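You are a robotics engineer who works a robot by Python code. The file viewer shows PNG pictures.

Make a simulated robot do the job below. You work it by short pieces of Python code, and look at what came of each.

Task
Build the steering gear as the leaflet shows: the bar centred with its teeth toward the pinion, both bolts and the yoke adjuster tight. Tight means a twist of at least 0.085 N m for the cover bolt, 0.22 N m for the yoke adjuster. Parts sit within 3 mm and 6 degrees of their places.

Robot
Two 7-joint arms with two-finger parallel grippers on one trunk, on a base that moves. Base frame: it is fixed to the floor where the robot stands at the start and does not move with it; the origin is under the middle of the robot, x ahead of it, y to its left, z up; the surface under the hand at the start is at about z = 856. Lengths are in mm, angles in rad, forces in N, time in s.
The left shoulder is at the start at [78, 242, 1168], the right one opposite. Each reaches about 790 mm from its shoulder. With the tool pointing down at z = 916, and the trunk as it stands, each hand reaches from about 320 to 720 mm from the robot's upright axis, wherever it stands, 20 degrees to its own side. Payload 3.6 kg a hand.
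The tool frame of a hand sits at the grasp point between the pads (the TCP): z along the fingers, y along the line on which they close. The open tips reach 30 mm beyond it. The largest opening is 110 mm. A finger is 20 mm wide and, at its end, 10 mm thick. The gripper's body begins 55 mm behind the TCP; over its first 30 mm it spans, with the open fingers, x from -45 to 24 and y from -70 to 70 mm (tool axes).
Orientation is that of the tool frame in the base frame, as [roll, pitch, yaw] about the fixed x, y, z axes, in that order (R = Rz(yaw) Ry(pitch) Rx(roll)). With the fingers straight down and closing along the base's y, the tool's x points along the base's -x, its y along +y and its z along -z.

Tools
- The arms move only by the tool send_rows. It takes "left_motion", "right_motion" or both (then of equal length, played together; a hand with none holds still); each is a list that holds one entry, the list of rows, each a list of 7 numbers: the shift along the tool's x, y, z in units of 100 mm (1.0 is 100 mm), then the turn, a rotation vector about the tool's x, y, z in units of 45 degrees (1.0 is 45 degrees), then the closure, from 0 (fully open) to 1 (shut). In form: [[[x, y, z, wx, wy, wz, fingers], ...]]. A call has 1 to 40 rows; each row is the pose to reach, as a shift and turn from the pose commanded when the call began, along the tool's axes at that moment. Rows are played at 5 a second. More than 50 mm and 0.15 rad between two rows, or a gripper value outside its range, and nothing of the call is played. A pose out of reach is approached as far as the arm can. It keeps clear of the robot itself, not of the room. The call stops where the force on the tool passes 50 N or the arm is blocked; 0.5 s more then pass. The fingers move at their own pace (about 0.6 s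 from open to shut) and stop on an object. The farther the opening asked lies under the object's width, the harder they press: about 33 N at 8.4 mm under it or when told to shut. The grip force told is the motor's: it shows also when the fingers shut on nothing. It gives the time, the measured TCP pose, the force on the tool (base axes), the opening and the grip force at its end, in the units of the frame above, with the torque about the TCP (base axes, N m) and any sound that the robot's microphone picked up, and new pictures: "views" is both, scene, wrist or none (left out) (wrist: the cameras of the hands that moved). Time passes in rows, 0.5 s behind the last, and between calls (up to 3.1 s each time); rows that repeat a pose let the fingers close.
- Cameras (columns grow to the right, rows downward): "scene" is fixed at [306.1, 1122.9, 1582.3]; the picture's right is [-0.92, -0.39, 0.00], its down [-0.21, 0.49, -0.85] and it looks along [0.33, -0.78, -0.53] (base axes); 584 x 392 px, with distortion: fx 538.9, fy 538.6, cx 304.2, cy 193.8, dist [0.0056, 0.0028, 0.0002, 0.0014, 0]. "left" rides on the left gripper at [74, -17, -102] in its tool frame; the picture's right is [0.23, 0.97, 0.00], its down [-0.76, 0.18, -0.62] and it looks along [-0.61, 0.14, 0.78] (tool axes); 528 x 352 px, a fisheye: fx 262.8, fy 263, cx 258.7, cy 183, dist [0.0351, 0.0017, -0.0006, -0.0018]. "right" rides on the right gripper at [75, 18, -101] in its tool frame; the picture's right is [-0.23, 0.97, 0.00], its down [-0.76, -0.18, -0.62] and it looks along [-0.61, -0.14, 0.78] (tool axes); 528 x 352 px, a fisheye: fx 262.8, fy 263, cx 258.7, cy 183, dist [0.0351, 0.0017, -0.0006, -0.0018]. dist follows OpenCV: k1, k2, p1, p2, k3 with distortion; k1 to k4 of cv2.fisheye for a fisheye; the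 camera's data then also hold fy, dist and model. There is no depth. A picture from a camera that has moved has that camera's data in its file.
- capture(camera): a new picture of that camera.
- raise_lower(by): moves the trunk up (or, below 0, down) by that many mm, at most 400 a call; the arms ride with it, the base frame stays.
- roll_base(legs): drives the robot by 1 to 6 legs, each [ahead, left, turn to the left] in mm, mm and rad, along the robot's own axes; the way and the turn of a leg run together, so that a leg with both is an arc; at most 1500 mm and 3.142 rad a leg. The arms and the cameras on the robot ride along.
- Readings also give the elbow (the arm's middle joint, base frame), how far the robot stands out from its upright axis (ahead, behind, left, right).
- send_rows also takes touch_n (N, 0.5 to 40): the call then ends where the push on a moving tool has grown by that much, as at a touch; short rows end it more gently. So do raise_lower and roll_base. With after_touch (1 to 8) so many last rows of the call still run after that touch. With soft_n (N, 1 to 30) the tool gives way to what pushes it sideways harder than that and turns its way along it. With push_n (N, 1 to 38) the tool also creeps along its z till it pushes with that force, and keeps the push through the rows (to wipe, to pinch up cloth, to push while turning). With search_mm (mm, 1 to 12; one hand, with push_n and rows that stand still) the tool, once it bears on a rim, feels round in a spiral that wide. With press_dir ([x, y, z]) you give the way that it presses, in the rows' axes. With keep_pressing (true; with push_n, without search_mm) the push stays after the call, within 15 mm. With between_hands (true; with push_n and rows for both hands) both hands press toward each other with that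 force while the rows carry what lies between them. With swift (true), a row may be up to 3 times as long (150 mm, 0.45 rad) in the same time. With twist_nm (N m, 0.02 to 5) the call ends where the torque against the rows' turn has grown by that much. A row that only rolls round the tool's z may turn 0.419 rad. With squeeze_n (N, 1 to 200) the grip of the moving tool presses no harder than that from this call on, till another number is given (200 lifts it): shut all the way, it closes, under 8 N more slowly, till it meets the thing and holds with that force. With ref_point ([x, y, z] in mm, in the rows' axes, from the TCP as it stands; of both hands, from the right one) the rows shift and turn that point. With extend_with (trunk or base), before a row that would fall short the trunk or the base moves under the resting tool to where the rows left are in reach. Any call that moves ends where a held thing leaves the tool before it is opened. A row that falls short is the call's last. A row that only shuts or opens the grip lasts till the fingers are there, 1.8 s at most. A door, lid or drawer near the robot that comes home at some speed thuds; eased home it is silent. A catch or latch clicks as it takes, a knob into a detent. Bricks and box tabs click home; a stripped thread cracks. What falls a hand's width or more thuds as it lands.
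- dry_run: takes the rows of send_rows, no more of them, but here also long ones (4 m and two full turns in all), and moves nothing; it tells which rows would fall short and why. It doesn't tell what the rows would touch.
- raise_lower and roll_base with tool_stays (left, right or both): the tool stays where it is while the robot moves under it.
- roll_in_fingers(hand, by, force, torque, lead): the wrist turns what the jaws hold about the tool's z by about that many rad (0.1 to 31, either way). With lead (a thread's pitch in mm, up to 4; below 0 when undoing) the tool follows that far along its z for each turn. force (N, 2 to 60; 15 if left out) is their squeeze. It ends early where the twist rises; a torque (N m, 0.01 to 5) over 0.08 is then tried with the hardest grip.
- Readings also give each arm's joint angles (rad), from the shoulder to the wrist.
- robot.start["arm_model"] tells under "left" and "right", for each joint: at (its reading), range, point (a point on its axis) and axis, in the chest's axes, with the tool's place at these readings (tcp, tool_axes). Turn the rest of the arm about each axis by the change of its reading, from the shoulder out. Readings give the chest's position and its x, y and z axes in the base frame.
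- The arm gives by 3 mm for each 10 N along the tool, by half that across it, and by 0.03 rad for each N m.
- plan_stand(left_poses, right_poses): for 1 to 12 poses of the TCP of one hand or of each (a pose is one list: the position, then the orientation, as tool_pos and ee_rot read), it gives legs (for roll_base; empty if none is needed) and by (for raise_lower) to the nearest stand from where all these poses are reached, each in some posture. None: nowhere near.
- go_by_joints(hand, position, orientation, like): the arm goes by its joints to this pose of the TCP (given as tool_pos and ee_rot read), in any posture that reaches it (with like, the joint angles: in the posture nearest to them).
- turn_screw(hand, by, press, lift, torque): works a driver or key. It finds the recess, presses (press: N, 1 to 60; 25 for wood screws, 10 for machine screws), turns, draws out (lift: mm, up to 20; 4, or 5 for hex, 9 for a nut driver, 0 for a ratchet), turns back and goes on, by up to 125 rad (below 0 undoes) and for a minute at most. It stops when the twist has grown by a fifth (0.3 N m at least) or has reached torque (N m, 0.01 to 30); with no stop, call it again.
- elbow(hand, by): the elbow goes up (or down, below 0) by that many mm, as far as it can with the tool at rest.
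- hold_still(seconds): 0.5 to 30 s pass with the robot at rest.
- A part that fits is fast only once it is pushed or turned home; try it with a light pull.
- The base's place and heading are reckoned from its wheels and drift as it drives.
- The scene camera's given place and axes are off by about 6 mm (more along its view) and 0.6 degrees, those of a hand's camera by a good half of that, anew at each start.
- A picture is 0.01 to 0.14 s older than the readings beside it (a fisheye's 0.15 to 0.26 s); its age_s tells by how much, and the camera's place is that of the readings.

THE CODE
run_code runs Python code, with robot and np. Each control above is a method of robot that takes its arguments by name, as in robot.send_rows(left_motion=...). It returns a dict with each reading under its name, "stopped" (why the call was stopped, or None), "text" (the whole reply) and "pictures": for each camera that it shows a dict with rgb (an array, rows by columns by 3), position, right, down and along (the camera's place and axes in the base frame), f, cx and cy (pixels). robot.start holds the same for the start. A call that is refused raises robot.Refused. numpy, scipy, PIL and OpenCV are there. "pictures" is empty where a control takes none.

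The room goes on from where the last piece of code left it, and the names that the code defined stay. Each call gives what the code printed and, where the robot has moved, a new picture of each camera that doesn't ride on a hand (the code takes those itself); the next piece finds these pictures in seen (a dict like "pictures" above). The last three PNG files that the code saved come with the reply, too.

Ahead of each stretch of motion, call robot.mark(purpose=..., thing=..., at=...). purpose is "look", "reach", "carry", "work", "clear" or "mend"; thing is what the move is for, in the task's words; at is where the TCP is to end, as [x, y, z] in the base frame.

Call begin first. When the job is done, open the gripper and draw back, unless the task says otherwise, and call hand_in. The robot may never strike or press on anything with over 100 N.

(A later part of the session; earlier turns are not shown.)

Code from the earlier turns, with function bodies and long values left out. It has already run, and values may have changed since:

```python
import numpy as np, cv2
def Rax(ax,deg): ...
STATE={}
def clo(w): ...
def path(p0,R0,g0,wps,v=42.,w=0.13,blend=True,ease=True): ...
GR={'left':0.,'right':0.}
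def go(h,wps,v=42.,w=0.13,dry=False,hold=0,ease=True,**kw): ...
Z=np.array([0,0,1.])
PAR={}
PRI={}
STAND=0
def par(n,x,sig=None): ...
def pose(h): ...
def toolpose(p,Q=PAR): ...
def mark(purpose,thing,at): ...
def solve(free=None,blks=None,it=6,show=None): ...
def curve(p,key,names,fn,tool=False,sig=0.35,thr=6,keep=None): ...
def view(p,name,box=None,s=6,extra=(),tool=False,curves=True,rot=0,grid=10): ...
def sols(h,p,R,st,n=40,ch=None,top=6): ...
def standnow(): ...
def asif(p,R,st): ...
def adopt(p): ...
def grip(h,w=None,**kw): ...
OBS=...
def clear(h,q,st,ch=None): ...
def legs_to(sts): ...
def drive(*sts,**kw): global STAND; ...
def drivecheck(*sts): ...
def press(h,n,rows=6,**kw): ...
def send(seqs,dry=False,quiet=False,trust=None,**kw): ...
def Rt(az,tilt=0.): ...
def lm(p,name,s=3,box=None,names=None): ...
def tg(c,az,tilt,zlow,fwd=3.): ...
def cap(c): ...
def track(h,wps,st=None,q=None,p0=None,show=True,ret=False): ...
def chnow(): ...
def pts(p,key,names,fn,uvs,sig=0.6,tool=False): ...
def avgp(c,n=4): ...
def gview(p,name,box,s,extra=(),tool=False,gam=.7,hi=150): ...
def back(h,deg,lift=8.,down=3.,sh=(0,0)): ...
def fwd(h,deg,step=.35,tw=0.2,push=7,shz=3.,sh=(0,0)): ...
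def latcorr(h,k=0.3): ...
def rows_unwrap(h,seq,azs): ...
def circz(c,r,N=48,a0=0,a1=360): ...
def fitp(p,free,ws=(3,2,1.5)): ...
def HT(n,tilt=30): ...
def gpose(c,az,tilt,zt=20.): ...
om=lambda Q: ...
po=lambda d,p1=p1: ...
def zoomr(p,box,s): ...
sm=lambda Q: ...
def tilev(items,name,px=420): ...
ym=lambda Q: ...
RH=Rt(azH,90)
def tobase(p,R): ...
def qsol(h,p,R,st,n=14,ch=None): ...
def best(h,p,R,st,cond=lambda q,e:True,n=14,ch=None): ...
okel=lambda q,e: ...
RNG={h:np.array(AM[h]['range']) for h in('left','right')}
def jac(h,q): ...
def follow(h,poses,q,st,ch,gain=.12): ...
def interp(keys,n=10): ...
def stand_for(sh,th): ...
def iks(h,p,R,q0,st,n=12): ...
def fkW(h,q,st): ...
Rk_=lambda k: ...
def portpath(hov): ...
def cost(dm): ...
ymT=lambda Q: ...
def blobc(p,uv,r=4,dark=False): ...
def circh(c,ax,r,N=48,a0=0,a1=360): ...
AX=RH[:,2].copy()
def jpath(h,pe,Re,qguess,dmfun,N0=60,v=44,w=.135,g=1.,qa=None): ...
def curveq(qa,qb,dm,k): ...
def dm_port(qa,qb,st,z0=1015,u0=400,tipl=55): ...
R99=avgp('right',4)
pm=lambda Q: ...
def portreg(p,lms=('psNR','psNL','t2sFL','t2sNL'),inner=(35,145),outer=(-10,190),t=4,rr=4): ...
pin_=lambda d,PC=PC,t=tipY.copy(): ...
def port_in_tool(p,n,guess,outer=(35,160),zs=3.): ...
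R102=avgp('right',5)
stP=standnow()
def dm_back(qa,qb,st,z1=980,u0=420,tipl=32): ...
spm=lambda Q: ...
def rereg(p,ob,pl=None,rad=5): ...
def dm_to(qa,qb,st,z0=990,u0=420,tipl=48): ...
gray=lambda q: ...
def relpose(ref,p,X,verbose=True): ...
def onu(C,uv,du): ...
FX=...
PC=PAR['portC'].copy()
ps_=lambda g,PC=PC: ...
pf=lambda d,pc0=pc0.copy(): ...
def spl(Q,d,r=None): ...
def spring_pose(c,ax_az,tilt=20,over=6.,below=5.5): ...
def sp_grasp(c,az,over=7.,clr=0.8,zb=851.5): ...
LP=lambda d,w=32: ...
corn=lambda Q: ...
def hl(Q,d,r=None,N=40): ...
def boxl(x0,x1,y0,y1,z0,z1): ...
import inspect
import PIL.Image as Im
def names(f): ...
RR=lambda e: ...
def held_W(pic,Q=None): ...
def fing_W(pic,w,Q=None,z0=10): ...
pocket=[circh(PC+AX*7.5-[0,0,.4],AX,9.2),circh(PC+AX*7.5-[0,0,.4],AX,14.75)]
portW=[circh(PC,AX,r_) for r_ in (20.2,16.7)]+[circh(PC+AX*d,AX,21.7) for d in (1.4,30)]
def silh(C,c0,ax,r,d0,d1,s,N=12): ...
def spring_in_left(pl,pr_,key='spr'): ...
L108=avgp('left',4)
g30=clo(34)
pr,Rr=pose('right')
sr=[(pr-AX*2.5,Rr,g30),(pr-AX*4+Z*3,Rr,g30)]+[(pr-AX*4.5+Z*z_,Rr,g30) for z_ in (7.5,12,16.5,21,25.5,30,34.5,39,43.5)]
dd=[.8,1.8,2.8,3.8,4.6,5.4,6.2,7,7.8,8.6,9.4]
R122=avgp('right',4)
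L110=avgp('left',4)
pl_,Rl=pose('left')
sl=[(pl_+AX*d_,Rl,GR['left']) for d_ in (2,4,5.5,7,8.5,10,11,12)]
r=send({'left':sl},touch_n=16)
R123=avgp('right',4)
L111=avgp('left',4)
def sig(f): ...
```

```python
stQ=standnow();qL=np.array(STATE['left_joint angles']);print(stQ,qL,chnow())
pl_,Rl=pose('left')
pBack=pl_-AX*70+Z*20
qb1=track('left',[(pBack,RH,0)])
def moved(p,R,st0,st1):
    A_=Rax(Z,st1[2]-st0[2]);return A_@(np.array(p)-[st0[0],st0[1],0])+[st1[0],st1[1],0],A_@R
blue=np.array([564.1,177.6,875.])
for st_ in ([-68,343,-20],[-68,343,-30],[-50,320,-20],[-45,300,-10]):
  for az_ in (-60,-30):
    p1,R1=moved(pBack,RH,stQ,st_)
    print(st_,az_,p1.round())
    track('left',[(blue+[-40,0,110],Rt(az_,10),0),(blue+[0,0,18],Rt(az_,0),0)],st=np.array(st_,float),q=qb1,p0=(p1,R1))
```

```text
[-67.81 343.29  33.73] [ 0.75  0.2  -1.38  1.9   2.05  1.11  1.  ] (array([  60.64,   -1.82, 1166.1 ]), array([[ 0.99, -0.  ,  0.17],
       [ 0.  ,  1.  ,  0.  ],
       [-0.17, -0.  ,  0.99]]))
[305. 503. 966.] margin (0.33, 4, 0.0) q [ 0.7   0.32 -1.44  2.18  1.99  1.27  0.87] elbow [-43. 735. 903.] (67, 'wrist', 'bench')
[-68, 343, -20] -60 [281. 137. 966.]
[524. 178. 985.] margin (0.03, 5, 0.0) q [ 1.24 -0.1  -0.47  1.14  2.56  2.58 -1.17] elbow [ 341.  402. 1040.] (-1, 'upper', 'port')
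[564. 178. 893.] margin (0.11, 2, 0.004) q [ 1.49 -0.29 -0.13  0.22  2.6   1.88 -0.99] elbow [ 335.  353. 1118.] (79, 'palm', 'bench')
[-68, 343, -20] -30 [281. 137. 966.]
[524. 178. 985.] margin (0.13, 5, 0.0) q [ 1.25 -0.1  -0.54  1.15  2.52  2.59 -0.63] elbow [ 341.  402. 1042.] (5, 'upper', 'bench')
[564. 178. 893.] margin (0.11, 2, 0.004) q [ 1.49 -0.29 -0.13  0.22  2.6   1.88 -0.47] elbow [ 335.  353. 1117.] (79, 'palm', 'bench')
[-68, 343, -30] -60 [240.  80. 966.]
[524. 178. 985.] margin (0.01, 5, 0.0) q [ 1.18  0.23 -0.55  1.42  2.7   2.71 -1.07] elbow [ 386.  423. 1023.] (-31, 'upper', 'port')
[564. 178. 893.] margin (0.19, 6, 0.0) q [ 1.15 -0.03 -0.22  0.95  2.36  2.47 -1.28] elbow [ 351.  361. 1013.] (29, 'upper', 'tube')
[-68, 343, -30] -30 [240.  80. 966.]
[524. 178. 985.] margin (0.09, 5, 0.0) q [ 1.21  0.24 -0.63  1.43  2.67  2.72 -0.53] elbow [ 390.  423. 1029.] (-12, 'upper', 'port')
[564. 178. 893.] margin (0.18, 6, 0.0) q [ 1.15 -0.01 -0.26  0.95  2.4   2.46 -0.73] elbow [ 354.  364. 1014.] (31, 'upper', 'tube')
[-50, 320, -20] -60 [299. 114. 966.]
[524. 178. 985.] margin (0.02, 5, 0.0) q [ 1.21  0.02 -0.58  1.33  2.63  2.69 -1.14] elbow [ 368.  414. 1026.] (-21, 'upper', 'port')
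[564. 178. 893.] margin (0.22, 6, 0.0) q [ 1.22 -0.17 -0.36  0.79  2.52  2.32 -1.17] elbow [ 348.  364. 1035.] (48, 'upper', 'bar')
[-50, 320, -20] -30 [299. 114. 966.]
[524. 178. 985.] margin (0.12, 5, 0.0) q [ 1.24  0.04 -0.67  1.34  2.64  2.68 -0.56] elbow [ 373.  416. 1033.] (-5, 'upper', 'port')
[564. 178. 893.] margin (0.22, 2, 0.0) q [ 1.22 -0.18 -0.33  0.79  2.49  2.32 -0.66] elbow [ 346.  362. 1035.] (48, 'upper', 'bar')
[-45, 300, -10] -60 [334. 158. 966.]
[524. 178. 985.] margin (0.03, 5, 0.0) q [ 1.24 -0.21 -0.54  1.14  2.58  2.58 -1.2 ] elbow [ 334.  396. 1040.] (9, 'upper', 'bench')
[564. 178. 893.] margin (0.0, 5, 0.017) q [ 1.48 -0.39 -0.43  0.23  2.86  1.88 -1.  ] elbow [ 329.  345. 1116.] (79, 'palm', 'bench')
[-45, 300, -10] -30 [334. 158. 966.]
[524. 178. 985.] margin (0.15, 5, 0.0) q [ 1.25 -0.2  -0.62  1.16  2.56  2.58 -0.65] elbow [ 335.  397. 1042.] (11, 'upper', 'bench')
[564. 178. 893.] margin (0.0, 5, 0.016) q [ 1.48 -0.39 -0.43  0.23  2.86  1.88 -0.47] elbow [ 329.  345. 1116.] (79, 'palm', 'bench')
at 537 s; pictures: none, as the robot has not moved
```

```python
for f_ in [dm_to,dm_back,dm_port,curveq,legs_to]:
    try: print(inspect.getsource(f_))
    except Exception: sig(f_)
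for st_ in ([-60,150,-20],[-45,100,-10],[-40,50,0],[-100,180,-30],[-40,0,10]):
    p1,R1=moved(pBack,RH,stQ,st_)
    print(st_,p1.round())
    track('left',[(blue+[-40,0,90],Rt(st_[2]-15,15),0),(blue+[0,0,18],Rt(st_[2]-15,0),0)],st=np.array(st_,float),q=qb1,p0=(p1,R1))
print(list(OBS))
```

```text
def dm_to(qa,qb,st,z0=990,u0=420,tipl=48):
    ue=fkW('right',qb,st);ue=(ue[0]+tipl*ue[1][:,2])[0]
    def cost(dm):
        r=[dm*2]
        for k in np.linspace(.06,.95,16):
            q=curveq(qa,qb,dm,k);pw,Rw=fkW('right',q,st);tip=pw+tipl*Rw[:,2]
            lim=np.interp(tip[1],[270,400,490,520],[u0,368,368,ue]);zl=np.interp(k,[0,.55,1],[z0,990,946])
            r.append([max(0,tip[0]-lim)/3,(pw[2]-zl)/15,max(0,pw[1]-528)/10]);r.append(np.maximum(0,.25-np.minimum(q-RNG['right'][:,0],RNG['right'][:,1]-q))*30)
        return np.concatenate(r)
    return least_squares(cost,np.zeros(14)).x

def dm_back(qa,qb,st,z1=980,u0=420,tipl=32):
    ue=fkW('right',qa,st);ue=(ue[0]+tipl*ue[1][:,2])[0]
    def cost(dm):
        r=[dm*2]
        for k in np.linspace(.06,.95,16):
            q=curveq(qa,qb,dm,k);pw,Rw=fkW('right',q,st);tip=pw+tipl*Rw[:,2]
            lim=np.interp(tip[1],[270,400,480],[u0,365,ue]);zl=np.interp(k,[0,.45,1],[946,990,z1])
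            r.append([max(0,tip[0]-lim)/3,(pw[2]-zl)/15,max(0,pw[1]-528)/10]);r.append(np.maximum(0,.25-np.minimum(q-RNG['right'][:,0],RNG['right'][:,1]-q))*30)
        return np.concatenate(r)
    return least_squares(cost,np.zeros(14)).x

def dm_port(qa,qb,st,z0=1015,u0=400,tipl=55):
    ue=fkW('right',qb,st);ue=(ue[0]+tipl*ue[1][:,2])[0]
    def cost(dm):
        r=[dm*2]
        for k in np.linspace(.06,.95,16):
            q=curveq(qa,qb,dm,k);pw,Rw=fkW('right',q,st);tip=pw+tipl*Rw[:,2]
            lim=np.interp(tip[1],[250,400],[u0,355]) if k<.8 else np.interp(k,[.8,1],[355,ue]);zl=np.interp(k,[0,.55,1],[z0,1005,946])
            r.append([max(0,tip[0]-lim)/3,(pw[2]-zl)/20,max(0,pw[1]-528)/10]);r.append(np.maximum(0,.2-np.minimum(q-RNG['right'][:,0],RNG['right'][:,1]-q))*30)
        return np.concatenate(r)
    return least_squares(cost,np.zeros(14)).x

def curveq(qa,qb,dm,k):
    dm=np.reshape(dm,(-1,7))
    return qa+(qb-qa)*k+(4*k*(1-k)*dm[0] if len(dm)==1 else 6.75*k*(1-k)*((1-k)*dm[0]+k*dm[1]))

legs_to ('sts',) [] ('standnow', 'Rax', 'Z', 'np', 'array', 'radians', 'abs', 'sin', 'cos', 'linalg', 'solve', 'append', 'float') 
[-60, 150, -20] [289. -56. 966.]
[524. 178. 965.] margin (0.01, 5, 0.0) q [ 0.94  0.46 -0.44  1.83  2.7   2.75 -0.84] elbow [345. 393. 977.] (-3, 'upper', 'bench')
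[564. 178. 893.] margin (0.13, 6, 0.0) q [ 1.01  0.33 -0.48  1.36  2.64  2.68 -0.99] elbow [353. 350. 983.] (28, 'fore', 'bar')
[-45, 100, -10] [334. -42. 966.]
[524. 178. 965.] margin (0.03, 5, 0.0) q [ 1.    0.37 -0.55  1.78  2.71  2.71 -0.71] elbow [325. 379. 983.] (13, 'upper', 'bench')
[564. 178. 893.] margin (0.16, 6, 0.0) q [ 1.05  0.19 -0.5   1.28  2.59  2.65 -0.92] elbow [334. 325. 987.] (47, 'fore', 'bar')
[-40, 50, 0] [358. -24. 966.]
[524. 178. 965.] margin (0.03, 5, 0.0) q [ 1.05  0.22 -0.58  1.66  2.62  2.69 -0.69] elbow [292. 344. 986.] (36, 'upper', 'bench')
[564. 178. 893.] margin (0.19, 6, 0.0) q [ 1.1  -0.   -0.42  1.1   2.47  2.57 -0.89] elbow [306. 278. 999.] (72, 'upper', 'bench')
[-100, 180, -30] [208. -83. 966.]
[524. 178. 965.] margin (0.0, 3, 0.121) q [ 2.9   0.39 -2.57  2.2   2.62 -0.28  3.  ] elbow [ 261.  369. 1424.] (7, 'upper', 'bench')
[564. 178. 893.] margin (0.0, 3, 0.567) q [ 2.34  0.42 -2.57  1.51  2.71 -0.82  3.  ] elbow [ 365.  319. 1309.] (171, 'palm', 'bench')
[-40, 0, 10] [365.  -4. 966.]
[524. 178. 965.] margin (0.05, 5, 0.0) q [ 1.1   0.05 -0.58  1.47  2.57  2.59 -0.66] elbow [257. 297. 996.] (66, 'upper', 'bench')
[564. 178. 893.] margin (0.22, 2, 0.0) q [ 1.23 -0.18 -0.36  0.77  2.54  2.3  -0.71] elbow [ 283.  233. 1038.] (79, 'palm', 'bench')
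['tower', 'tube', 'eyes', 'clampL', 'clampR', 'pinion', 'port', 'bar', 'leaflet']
at 537 s; pictures: none, as the robot has not moved
```

```python
pr,Rr=pose('right');pl_,Rl=pose('left')
RB=Rt(-20,0);hovB=np.array([564.1,177.6,945.])
wr=[(np.array([368,462,1030.]),Rt(0,15),clo(40)),(np.array([455,325,1022.]),Rt(-10,7),clo(56)),(hovB,RB,clo(56))]
track('right',wr+[(hovB-Z*51,RB,0)])
parkL=np.array([130,770,1000.]);RparkL=Rt(15,90)
track('left',[(pl_-AX*60,RH,0),(parkL,RparkL,0)])
sr=path(pr,Rr,GR['right'],wr,v=44);sr=sr+[sr[-1]]
fl=np.interp(np.arange(1,len(sr)+1),[0,1,2,3,7,99],[0,3,9,18,60,60])
sl=[(pl_-AX*d_,Rl,GR['left']) for d_ in fl]
print(len(sr));r=send({'right':sr,'left':sl},dry=True)
```

```text
[ 368.  462. 1030.] margin (0.36, 4, 0.0) q [ 1.96  0.62 -1.64  2.15  2.22 -2.04 -0.36] elbow [ 442.  200. 1222.] (47, 'cam', 'pinion')
[ 455.  325. 1022.] margin (0.31, 4, 0.0) q [ 1.86  1.16 -1.55  2.16  2.27 -2.07 -0.68] elbow [ 412.   42. 1183.] (64, 'palm', 'pinion')
[564. 178. 945.] margin (0.38, 4, 0.0) q [ 1.1   1.41 -0.94  1.74  2.1  -1.93 -1.27] elbow [ 361.  -29. 1133.] (91, 'palm', 'bar')
[564. 178. 894.] margin (0.78, 4, 0.0) q [ 0.89  1.37 -0.84  1.71  1.96 -1.8  -1.35] elbow [ 360.  -26. 1113.] (80, 'palm', 'bench')
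[315. 503. 946.] margin (0.41, 4, 0.0) q [ 0.66  0.31 -1.42  2.1   1.97  1.18  0.94] elbow [-49. 727. 896.] (59, 'wrist', 'bench')
[ 130.  770. 1000.] margin (0.0, 4, 0.009) q [-0.2   1.37 -0.42  2.51  1.89  0.93  1.64] elbow [-306.  837. 1084.] (89, 'palm', 'bench')
13
every row is in reach
at 537 s; pictures: scene
```

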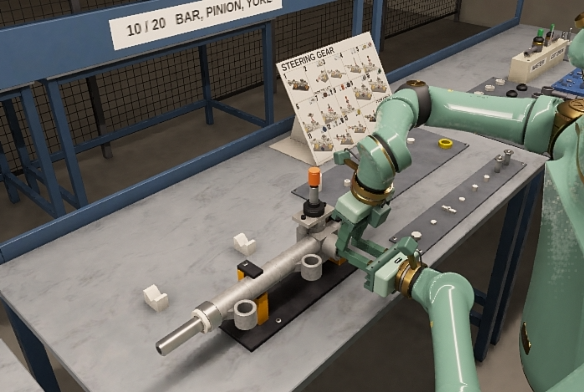

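```python
mark('reach','yoke adjuster',hovB)
r=send({'right':sr,'left':sl})
R124=avgp('right',3);L112=avgp('left',4)
lm(R124,'a.png',2)
gview(L112,'b.png',(190,55,275,135),11,gam=.55,hi=200)
view(R124,'c.png',(180,50,300,160),8,extra=[circz(blue,20.7),circz(blue-Z*14,20.7)],curves=False)
```

```text
[right] read [566.79 177.41 946.29] est [564.91 177.54 945.39] miss [ 2.69 -0.26  1.29] [0.27 0.05 0.16] F [-0.59  0.42 -0.3 ]
  [left] read [317.7  502.23 946.49] est [314.9  502.82 945.77] miss [ 3.09 -0.75  0.8 ] [ 0.11  0.06 -0.  ] F [0.19 0.07 0.6 ]
t 540.5 stopped: None
  right F [-0.59  0.42 -0.3 ] T [-0.   -0.02  0.  ] w 55.5 gf 0.0 q [ 1.35  1.42 -1.22  1.74  2.11 -1.87 -1.3 ]
  left F [0.19 0.07 0.6 ] T [-0.03 -0.   -0.03] w 31.4 gf 0.2 q [ 0.65  0.3  -1.41  2.09  1.97  1.18  0.93]
at 541 s; pictures: scene, a.png, b.png, c.png
```

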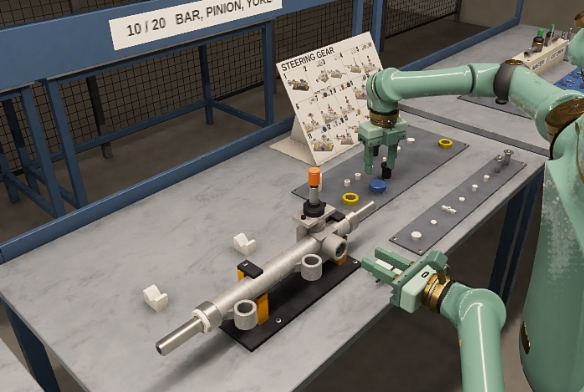

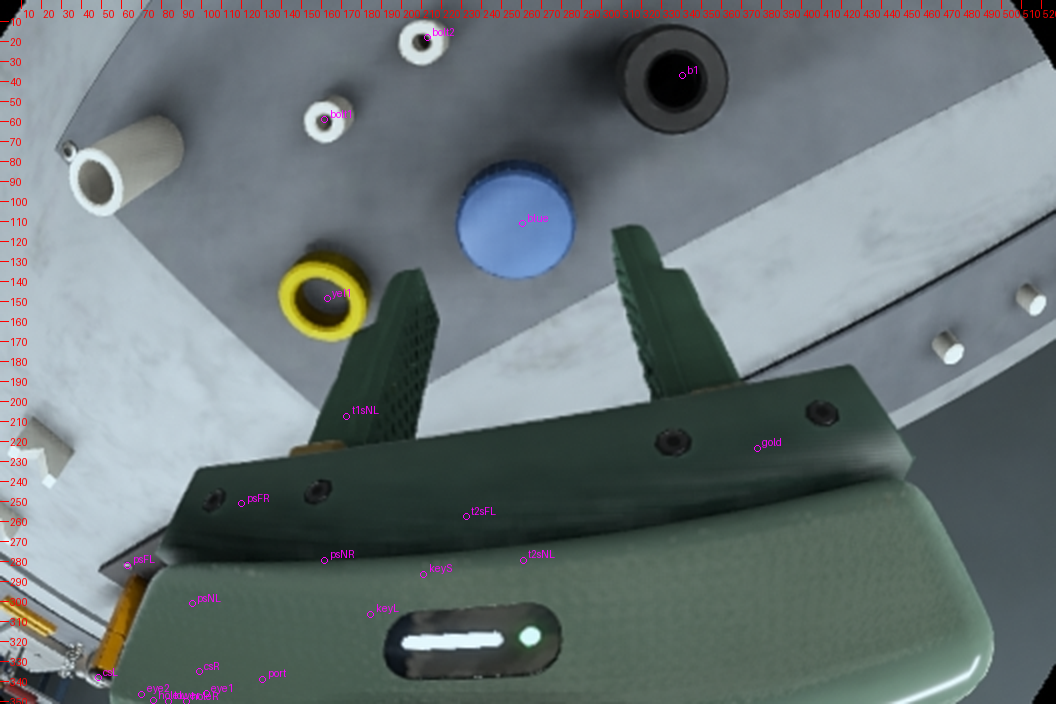

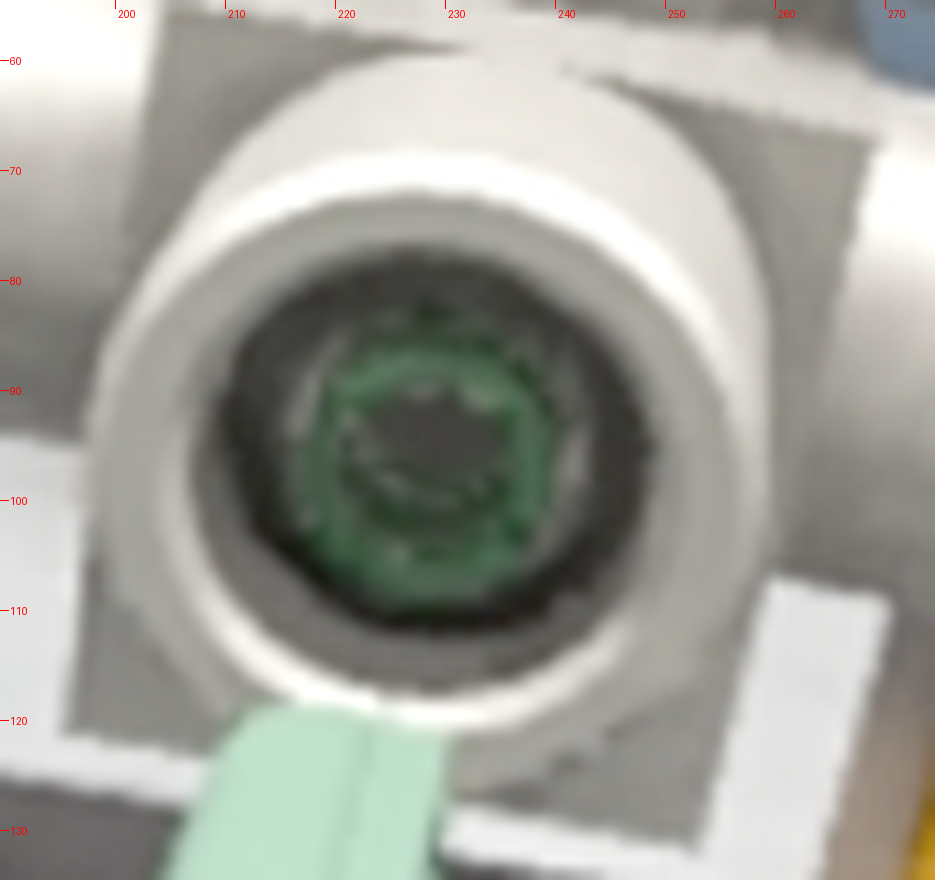

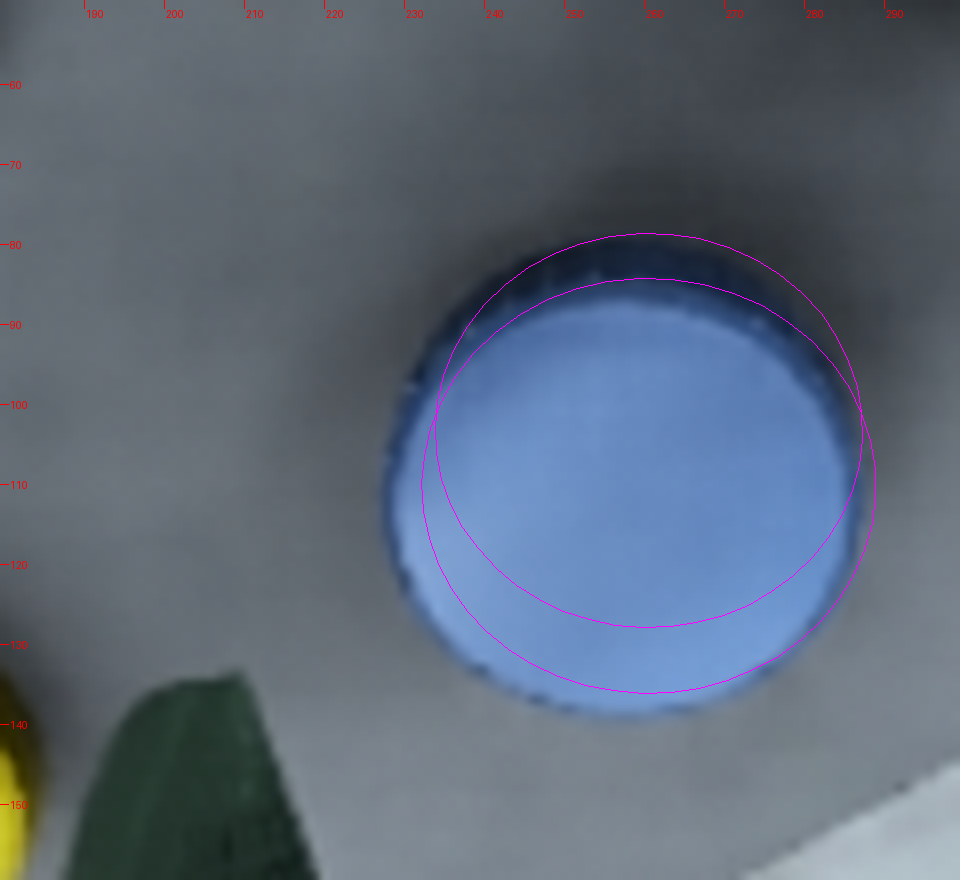

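```python
print({k:PAR[k] for k in ['blue','b1','yel1','hold2','bolt1','bolt2','t1sFL']},[k for k in PAR if 'blue' in k or 'hold' in k or 'yel' in k or k in('rb1','rb2')])
e_='e%d'%R124['id'];PRI[e_][1][:]=[4,4,3,8,8,8]
pts(R124,'reg',[],lambda Q:[Q['blue'],Q['b1'],Q['yel1'],Q['hold2'],Q['t1sFL']],[(257,112.5),(336.3,39.2),(160.7,149.5),(210,20.7),(34,75.3)],.8)
solve([e_]);print(PAR[e_])
par('blT',PAR['blue'][:3].copy(),[1.5,1.5,.7]);par('blR',[20.7,22,14],[.6,.6,3])
curve(R124,'bt',['blT','blR'],lambda Q,C:circz(Q['blT'],Q['blR'][0]))
fitp(R124,['blT','blR'],ws=(2,1.5))
b_=PAR['blT']
view(R124,'c.png',(210,65,305,150),10,extra=[circz(b_-Z*1.3,22),circz(b_-Z*14,22)])
lm(R124,'a.png',2,names=['blue','b1','yel1','hold2','bolt1','t1sFL'])
gview(L108,'b.png',(375,135,490,195),10,extra=[circz(b_,20.7),circz(b_-Z*14,22),circz(b_-Z*20.5,15)],gam=.7,hi=220)
```

```text
{'blue': array([564.07, 177.6 , 874.97]), 'b1': array([586.81, 106.16, 891.19]), 'yel1': array([579.88, 266.74, 868.18]), 'hold2': array([636.28, 166.69, 867.71]), 'bolt1': array([636.03, 211.6 , 875.66]), 'bolt2': array([636.62, 166.5 , 875.8 ]), 't1sFL': array([714.23, 327.45, 856.15])} ['blue', 'yel1', 'yel2', 'rb1', 'rb2', 'rblue', 'ryel1', 'ryel2', 'hold2']
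[-0.51 -3.42  0.16  5.    0.64  1.98]
{'blT': array([563.09, 177.78, 875.04]), 'blR': array([20.6, 22. , 14. ])}
at 541 s; pictures: c.png, a.png, b.png
```

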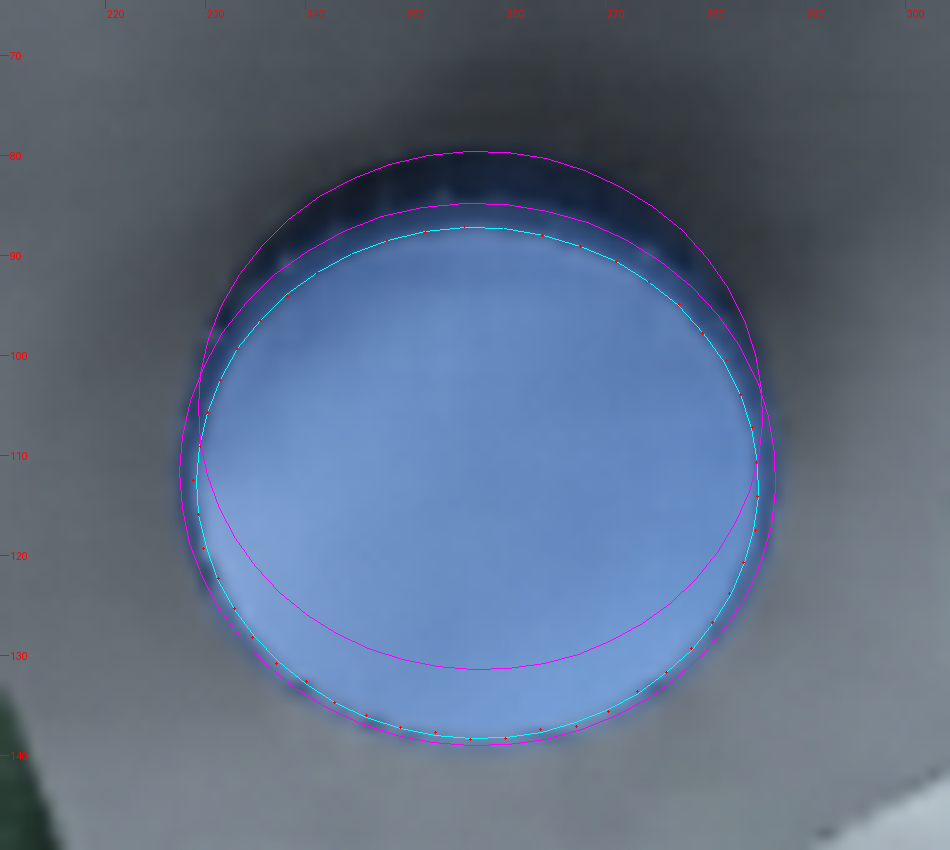

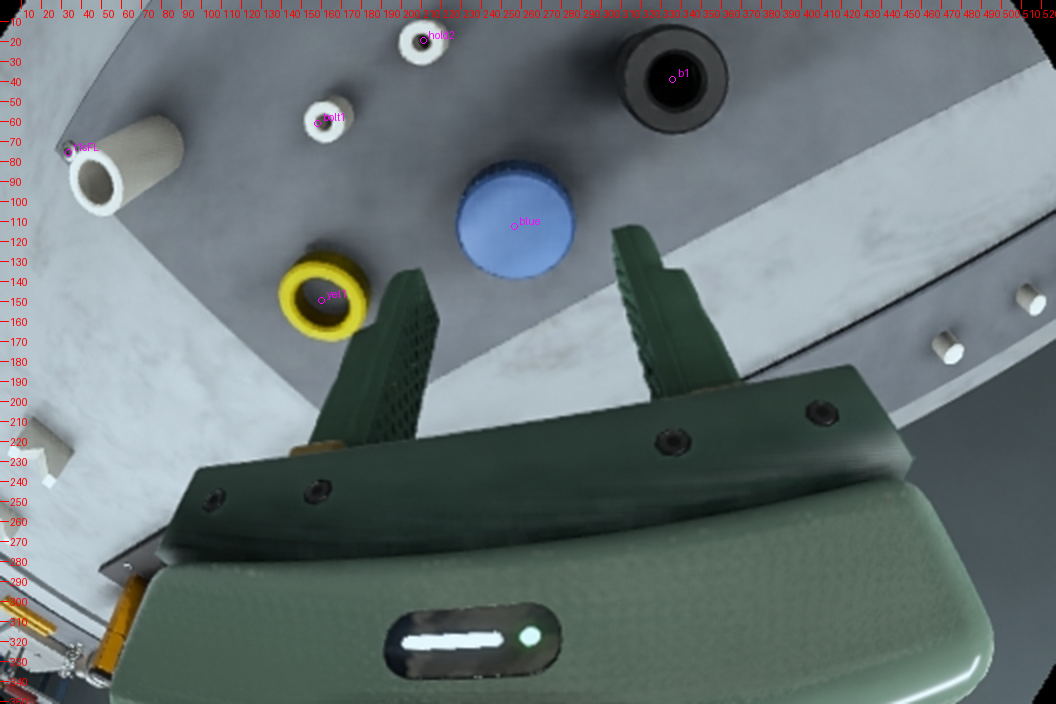

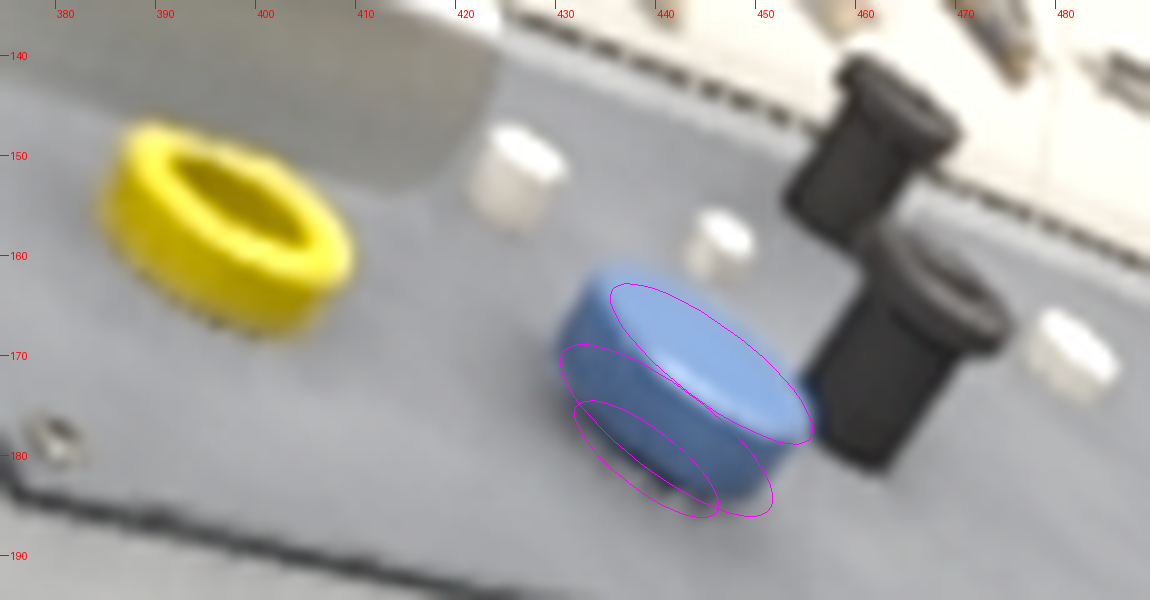

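```python
adopt(R124)
parkL=np.array([175,845,975.]);RparkL=Rt(25,90)
pl_,Rl=pose('left');pr,Rr=pose('right')
wl=[(np.array([268,600,960.]),Rt(5,90),None),(parkL,RparkL,None)]
track('left',[(w_[0],w_[1],0) for w_ in wl])
gB=np.array([b_[0],b_[1],893.8])
sl=path(pl_,Rl,GR['left'],wl,v=46)
sr=path(pr,Rr,GR['right'],[(gB+Z*22,RB,None),(gB,RB,None)],v=12)
print(len(sl),len(sr))
sr=sr+[sr[-1]]+[(gB,RB,1.0)]*3
n=max(len(sl),len(sr));sl+=[sl[-1]]*(n-len(sl));sr+=[sr[-1]]*(n-len(sr))
r=send({'right':sr,'left':sl},dry=True)
```

```text
[268. 600. 960.] margin (0.2, 4, 0.0) q [ 0.65  0.64 -1.34  2.31  2.01  1.15  1.04] elbow [-118.  794.  931.] (84, 'palm', 'bench')
[175. 845. 975.] margin (0.13, 4, 0.0) q [ 0.44  1.28 -0.93  2.32  2.    1.02  1.61] elbow [-259.  855. 1060.] (119, 'palm', 'bench')
10 6
every row is in reach
at 541 s; pictures: scene
```

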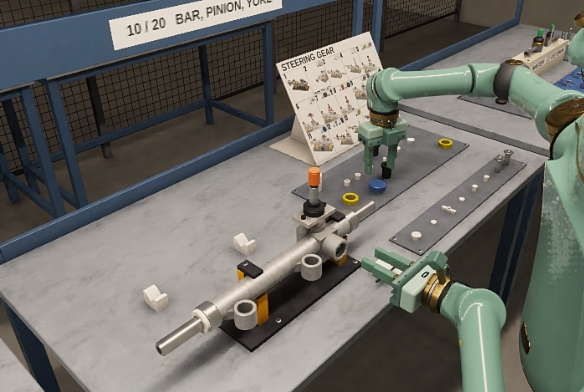

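```python
mark('reach','yoke adjuster',gB)
r=send({'right':sr,'left':sl})
R125=avgp('right',3)
par('hB',[0,0,18.8,0,0],[2,1,1.5,.01,.01]);fB=HT('hB',0)
curve(R125,'hb',['hB'],lambda Q,C:fB(Q,0,20.6,36,-60,60),tool=True)
curve(R125,'hb2',['hB'],lambda Q,C:fB(Q,0,20.6,24,140,220),tool=True)
view(R125,'a.png',(190,70,330,200),7,tool=True)
```

```text
[right] read [563.82 182.11 894.3 ] est [563.16 178.21 893.85] miss [0.85 4.31 0.49] [-0.29  0.21 -0.24] F [-0.37 -1.    1.4 ]
  [left] read [178.3  845.25 977.12] est [175.99 845.07 975.63] miss [3.31 0.16 2.12] [ 0.07 -0.04 -0.18] F [-0.02 -1.08 -0.6 ]
t 543.1 stopped: None
  right F [-0.37 -1.    1.4 ] T [ 0.04 -0.02 -0.02] w 42.8 gf 33.3 q [ 1.24  1.39 -1.26  1.72  1.98 -1.7  -1.36]
  left F [-0.02 -1.08 -0.6 ] T [0.01 0.04 0.  ] w 31.4 gf 0.1 q [ 0.6   1.3  -1.11  2.32  1.98  1.07  1.64]
at 543 s; pictures: scene, a.png
```

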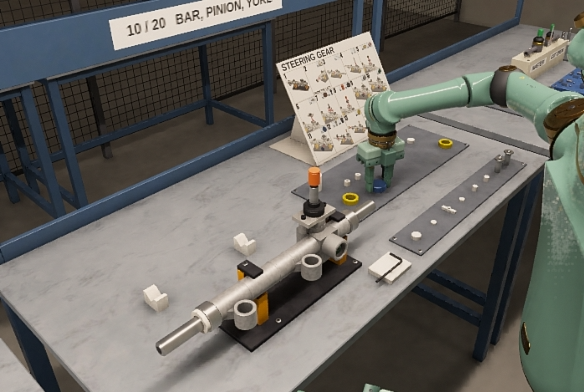

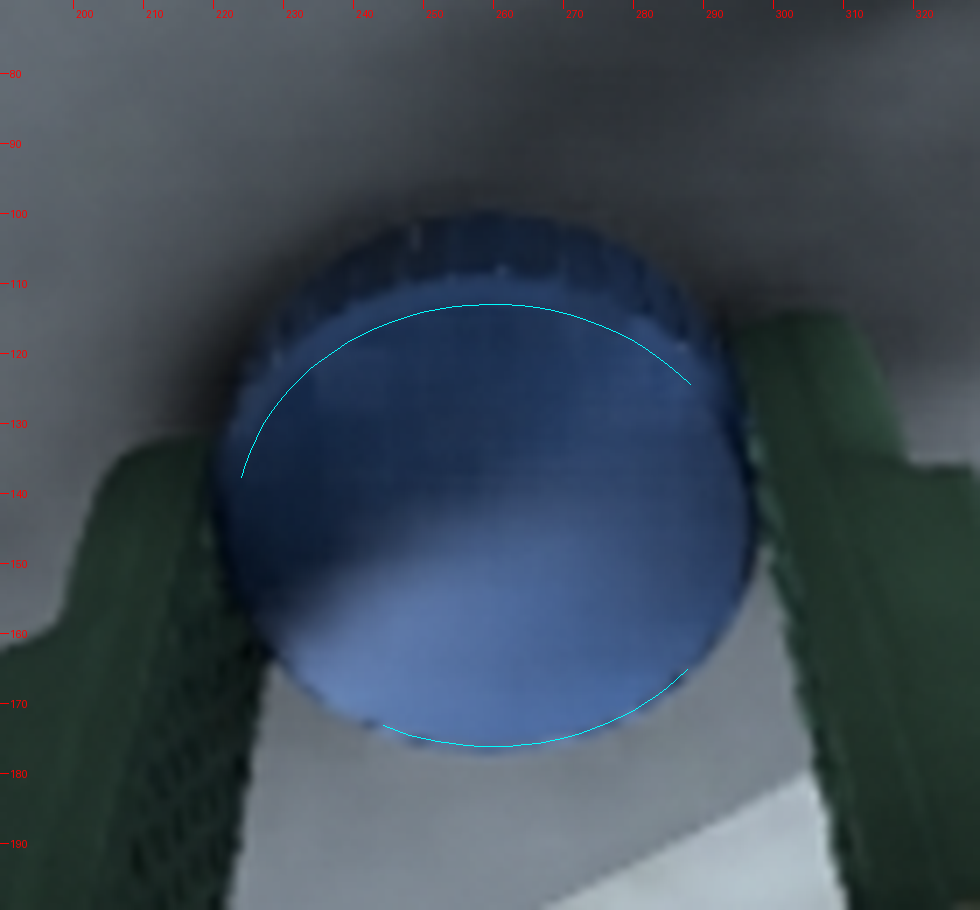

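```python
upB=np.array([545,165,1005.])
mark('carry','yoke adjuster',PC-AX*40)
r=go('right',[(gB+Z*30,RB,None),(upB,RB,None)],v=40)
print(stP,standnow());drivecheck(stP)
R126=avgp('right',3)
view(R126,'a.png',(190,70,330,200),7,extra=[fB(PAR,0,20.6),fB(PAR,14,22)],tool=True,curves=False)
```

```text
[right] read [ 546.12  168.94 1005.97] est [ 545.34  166.18 1005.29] miss [1.24 3.91 0.97] [-0.34 -0.21 -0.3 ] F [-0.13  0.06 -1.4 ]
t 544.5 stopped: None
  right F [-0.13  0.06 -1.4 ] T [-0.03  0.02  0.02] w 42.8 gf 33.1 q [ 1.43  1.48 -1.14  1.83  2.29 -2.1  -1.14]
[-331.48  567.55   34.44] [-67.94 343.35  33.73]
[-68. 343.  34.] (177, 'palm', 'bench') (175, 'palm', 'bar')
[-101.  371.   34.] (204, 'palm', 'bench') (144, 'palm', 'bar')
[-134.  399.   34.] (233, 'palm', 'bench') (118, 'palm', 'bar')
[-167.  427.   34.] (263, 'palm', 'bench') (102, 'palm', 'bar')
[-200.  455.   34.] (294, 'palm', 'bench') (97, 'palm', 'bar')
[-233.  483.   34.] (325, 'palm', 'bench') (106, 'palm', 'bar')
[-266.  512.   34.] (357, 'palm', 'bench') (120, 'palm', 'bar')
[-299.  540.   34.] (389, 'palm', 'bench') (132, 'palm', 'clampR')
[-331.  568.   34.] (421, 'palm', 'bench') (137, 'palm', 'port')
at 545 s; pictures: scene, a.png
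```

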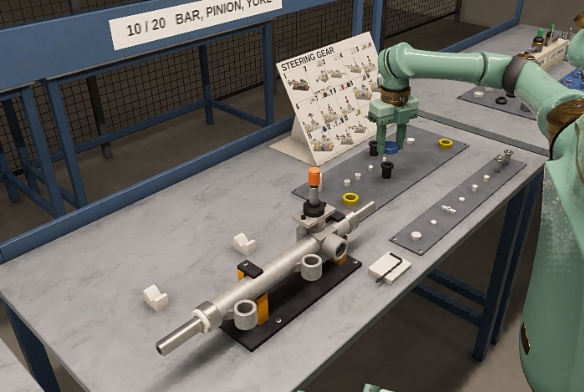

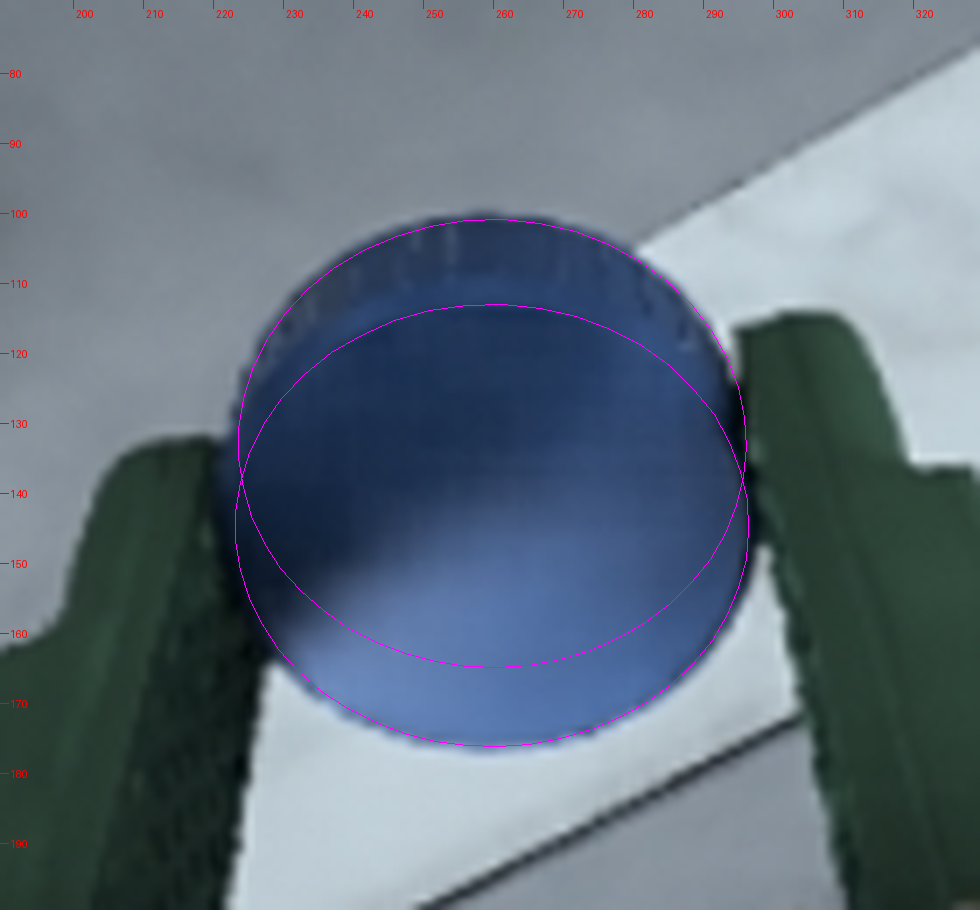

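```python
r=drive(stP)
R127=avgp('right',3)
lm(R127,'a.png',2)
print(pose('right'),pose('left')[0],STAND)
```

```text
t 547.4 stopped: None
  left F [ 0.2  -0.25  0.5 ] T [-0.02  0.    0.  ] w 31.4 gf 0.1 q [ 0.6   1.3  -1.11  2.32  1.98  1.07  1.63]
  right F [ 0.11 -0.28 -1.  ] T [-0.03 -0.03 -0.01] w 42.8 gf 33.0 q [ 1.42  1.48 -1.14  1.83  2.29 -2.1  -1.14]
stand [-325.76  563.61   33.9 ]
(array([ 285.62,  394.69, 1005.31]), array([[ 0.94, -0.35,  0.  ],
       [-0.35, -0.94, -0.01],
       [ 0.01,  0.  , -1.  ]])) [ -84.23 1067.79  976.95] 8
at 547 s; pictures: scene, a.png
```

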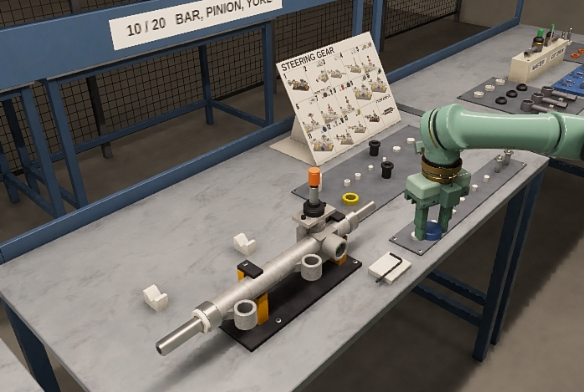

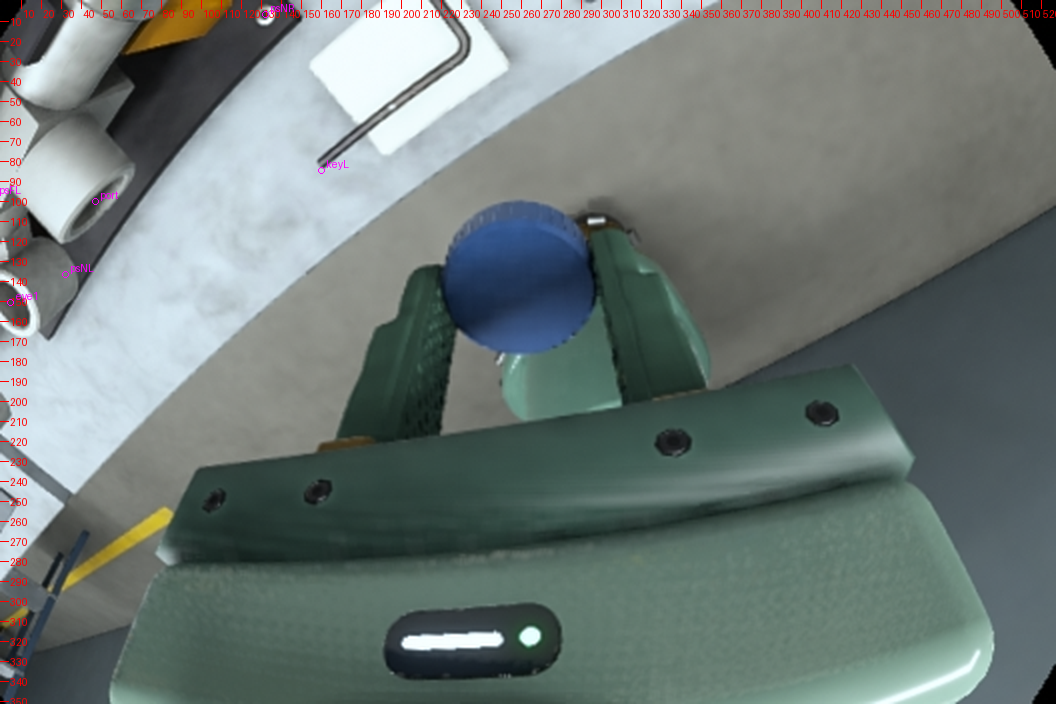

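```python
hovP=PC-AX*(39.3+25)
sq,qb,dm=jpath('right',hovP,RH,[0.91,1.13,-1.35,2.04,0.04,-1.89,-0.65],lambda qa,qb,st:dm_to(qa,qb,st,z0=1005,u0=400,tipl=44))
print(len(sq),qb)
for s_ in sq: print(s_[0].round(),(s_[0]+s_[1]@[0,0,40]).round(),s_[1][:,2].round(2),s_[1][:,0].round(2))
r=send({'right':sq+[sq[-1]]},dry=True)
```

```text
15 [ 0.85  1.09 -1.27  2.01 -0.01 -1.84 -0.71]
[ 290.  400. 1004.] [292. 399. 964.] [ 0.05 -0.03 -1.  ] [ 0.94 -0.33  0.06]
[ 298.  411. 1003.] [304. 408. 963.] [ 0.15 -0.08 -0.99] [ 0.94 -0.29  0.17]
[ 307.  423. 1001.] [317. 418. 963.] [ 0.26 -0.11 -0.96] [ 0.93 -0.25  0.28]
[ 315.  436. 1000.] [329. 430. 963.] [ 0.36 -0.14 -0.92] [ 0.9  -0.21  0.38]
[322. 449. 999.] [340. 443. 964.] [ 0.46 -0.15 -0.87] [ 0.86 -0.17  0.48]
[328. 463. 998.] [350. 457. 965.] [ 0.56 -0.15 -0.82] [ 0.81 -0.13  0.58]
[332. 478. 996.] [358. 472. 966.] [ 0.65 -0.14 -0.75] [ 0.74 -0.1   0.67]
[336. 492. 993.] [365. 487. 966.] [ 0.73 -0.13 -0.67] [ 0.66 -0.08  0.74]
[338. 505. 989.] [370. 501. 966.] [ 0.81 -0.1  -0.58] [ 0.58 -0.07  0.81]
[339. 516. 983.] [373. 513. 964.] [ 0.87 -0.08 -0.49] [ 0.48 -0.06  0.87]
[339. 524. 976.] [375. 522. 961.] [ 0.92 -0.06 -0.38] [ 0.38 -0.06  0.92]
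[338. 529. 968.] [376. 527. 957.] [ 0.96 -0.04 -0.28] [ 0.28 -0.05  0.96]
[338. 529. 959.] [377. 528. 952.] [ 0.99 -0.02 -0.17] [ 0.17 -0.04  0.99]
[337. 525. 950.] [377. 525. 947.] [ 1.    0.   -0.05] [ 0.05 -0.02  1.  ]
[337. 522. 945.] [377. 523. 945.] [1.   0.01 0.  ] [0. 0. 1.]
every row is in reach
at 547 s; pictures: scene
```

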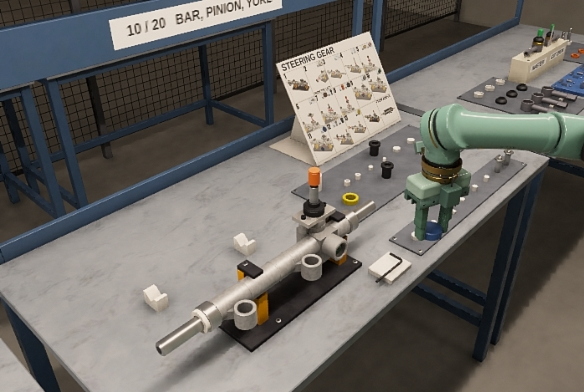

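```python
r=send({'right':sq+[sq[-1]]})
R128=avgp('right',4)
lm(R128,'a.png',2)
view(R128,'b.png',(205,40,330,190),6,extra=portW,curves=False)
print([l for l in r['text'].split('\n') if 'allow' in l])
print(FX.round(0).tolist(),R99['id'],toolpose(R99,PAR)[0],toolpose(R102,PAR)[0])
```

```text
[right] read [336.57 522.09 945.22] est [336.68 522.23 945.21] miss [-0.16 -0.2   0.02] [ 0.07  0.1  -0.  ] F [-0.39  0.17 -0.6 ]
t 550.8 stopped: None
  right F [-0.39  0.17 -0.6 ] T [0.02 0.01 0.  ] w 42.8 gf 32.6 q [ 1.03  1.12 -1.5   2.03  0.08 -1.93 -0.59]
["right joints allow a turn about the tool's z of: [5.411, -2.967]"]
[[429.0, 548.0, 967.0], [430.0, 498.0, 968.0], [401.0, 520.0, 965.0], [401.0, 533.0, 963.0], [401.0, 508.0, 958.0], [421.0, 448.0, 861.0], [418.0, 678.0, 862.0], [410.0, 319.0, 857.0], [343.0, 318.0, 856.0], [518.0, 321.0, 856.0], [448.0, 560.0, 1002.0], [449.0, 485.0, 1003.0], [408.0, 584.0, 962.0], [408.0, 611.0, 959.0], [432.0, 485.0, 979.0], [404.0, 441.0, 859.0], [406.0, 752.0, 859.0]] 322 [334.4  522.79 945.25] [335.72 522.36 945.97]
at 551 s; pictures: scene, a.png, b.png
```

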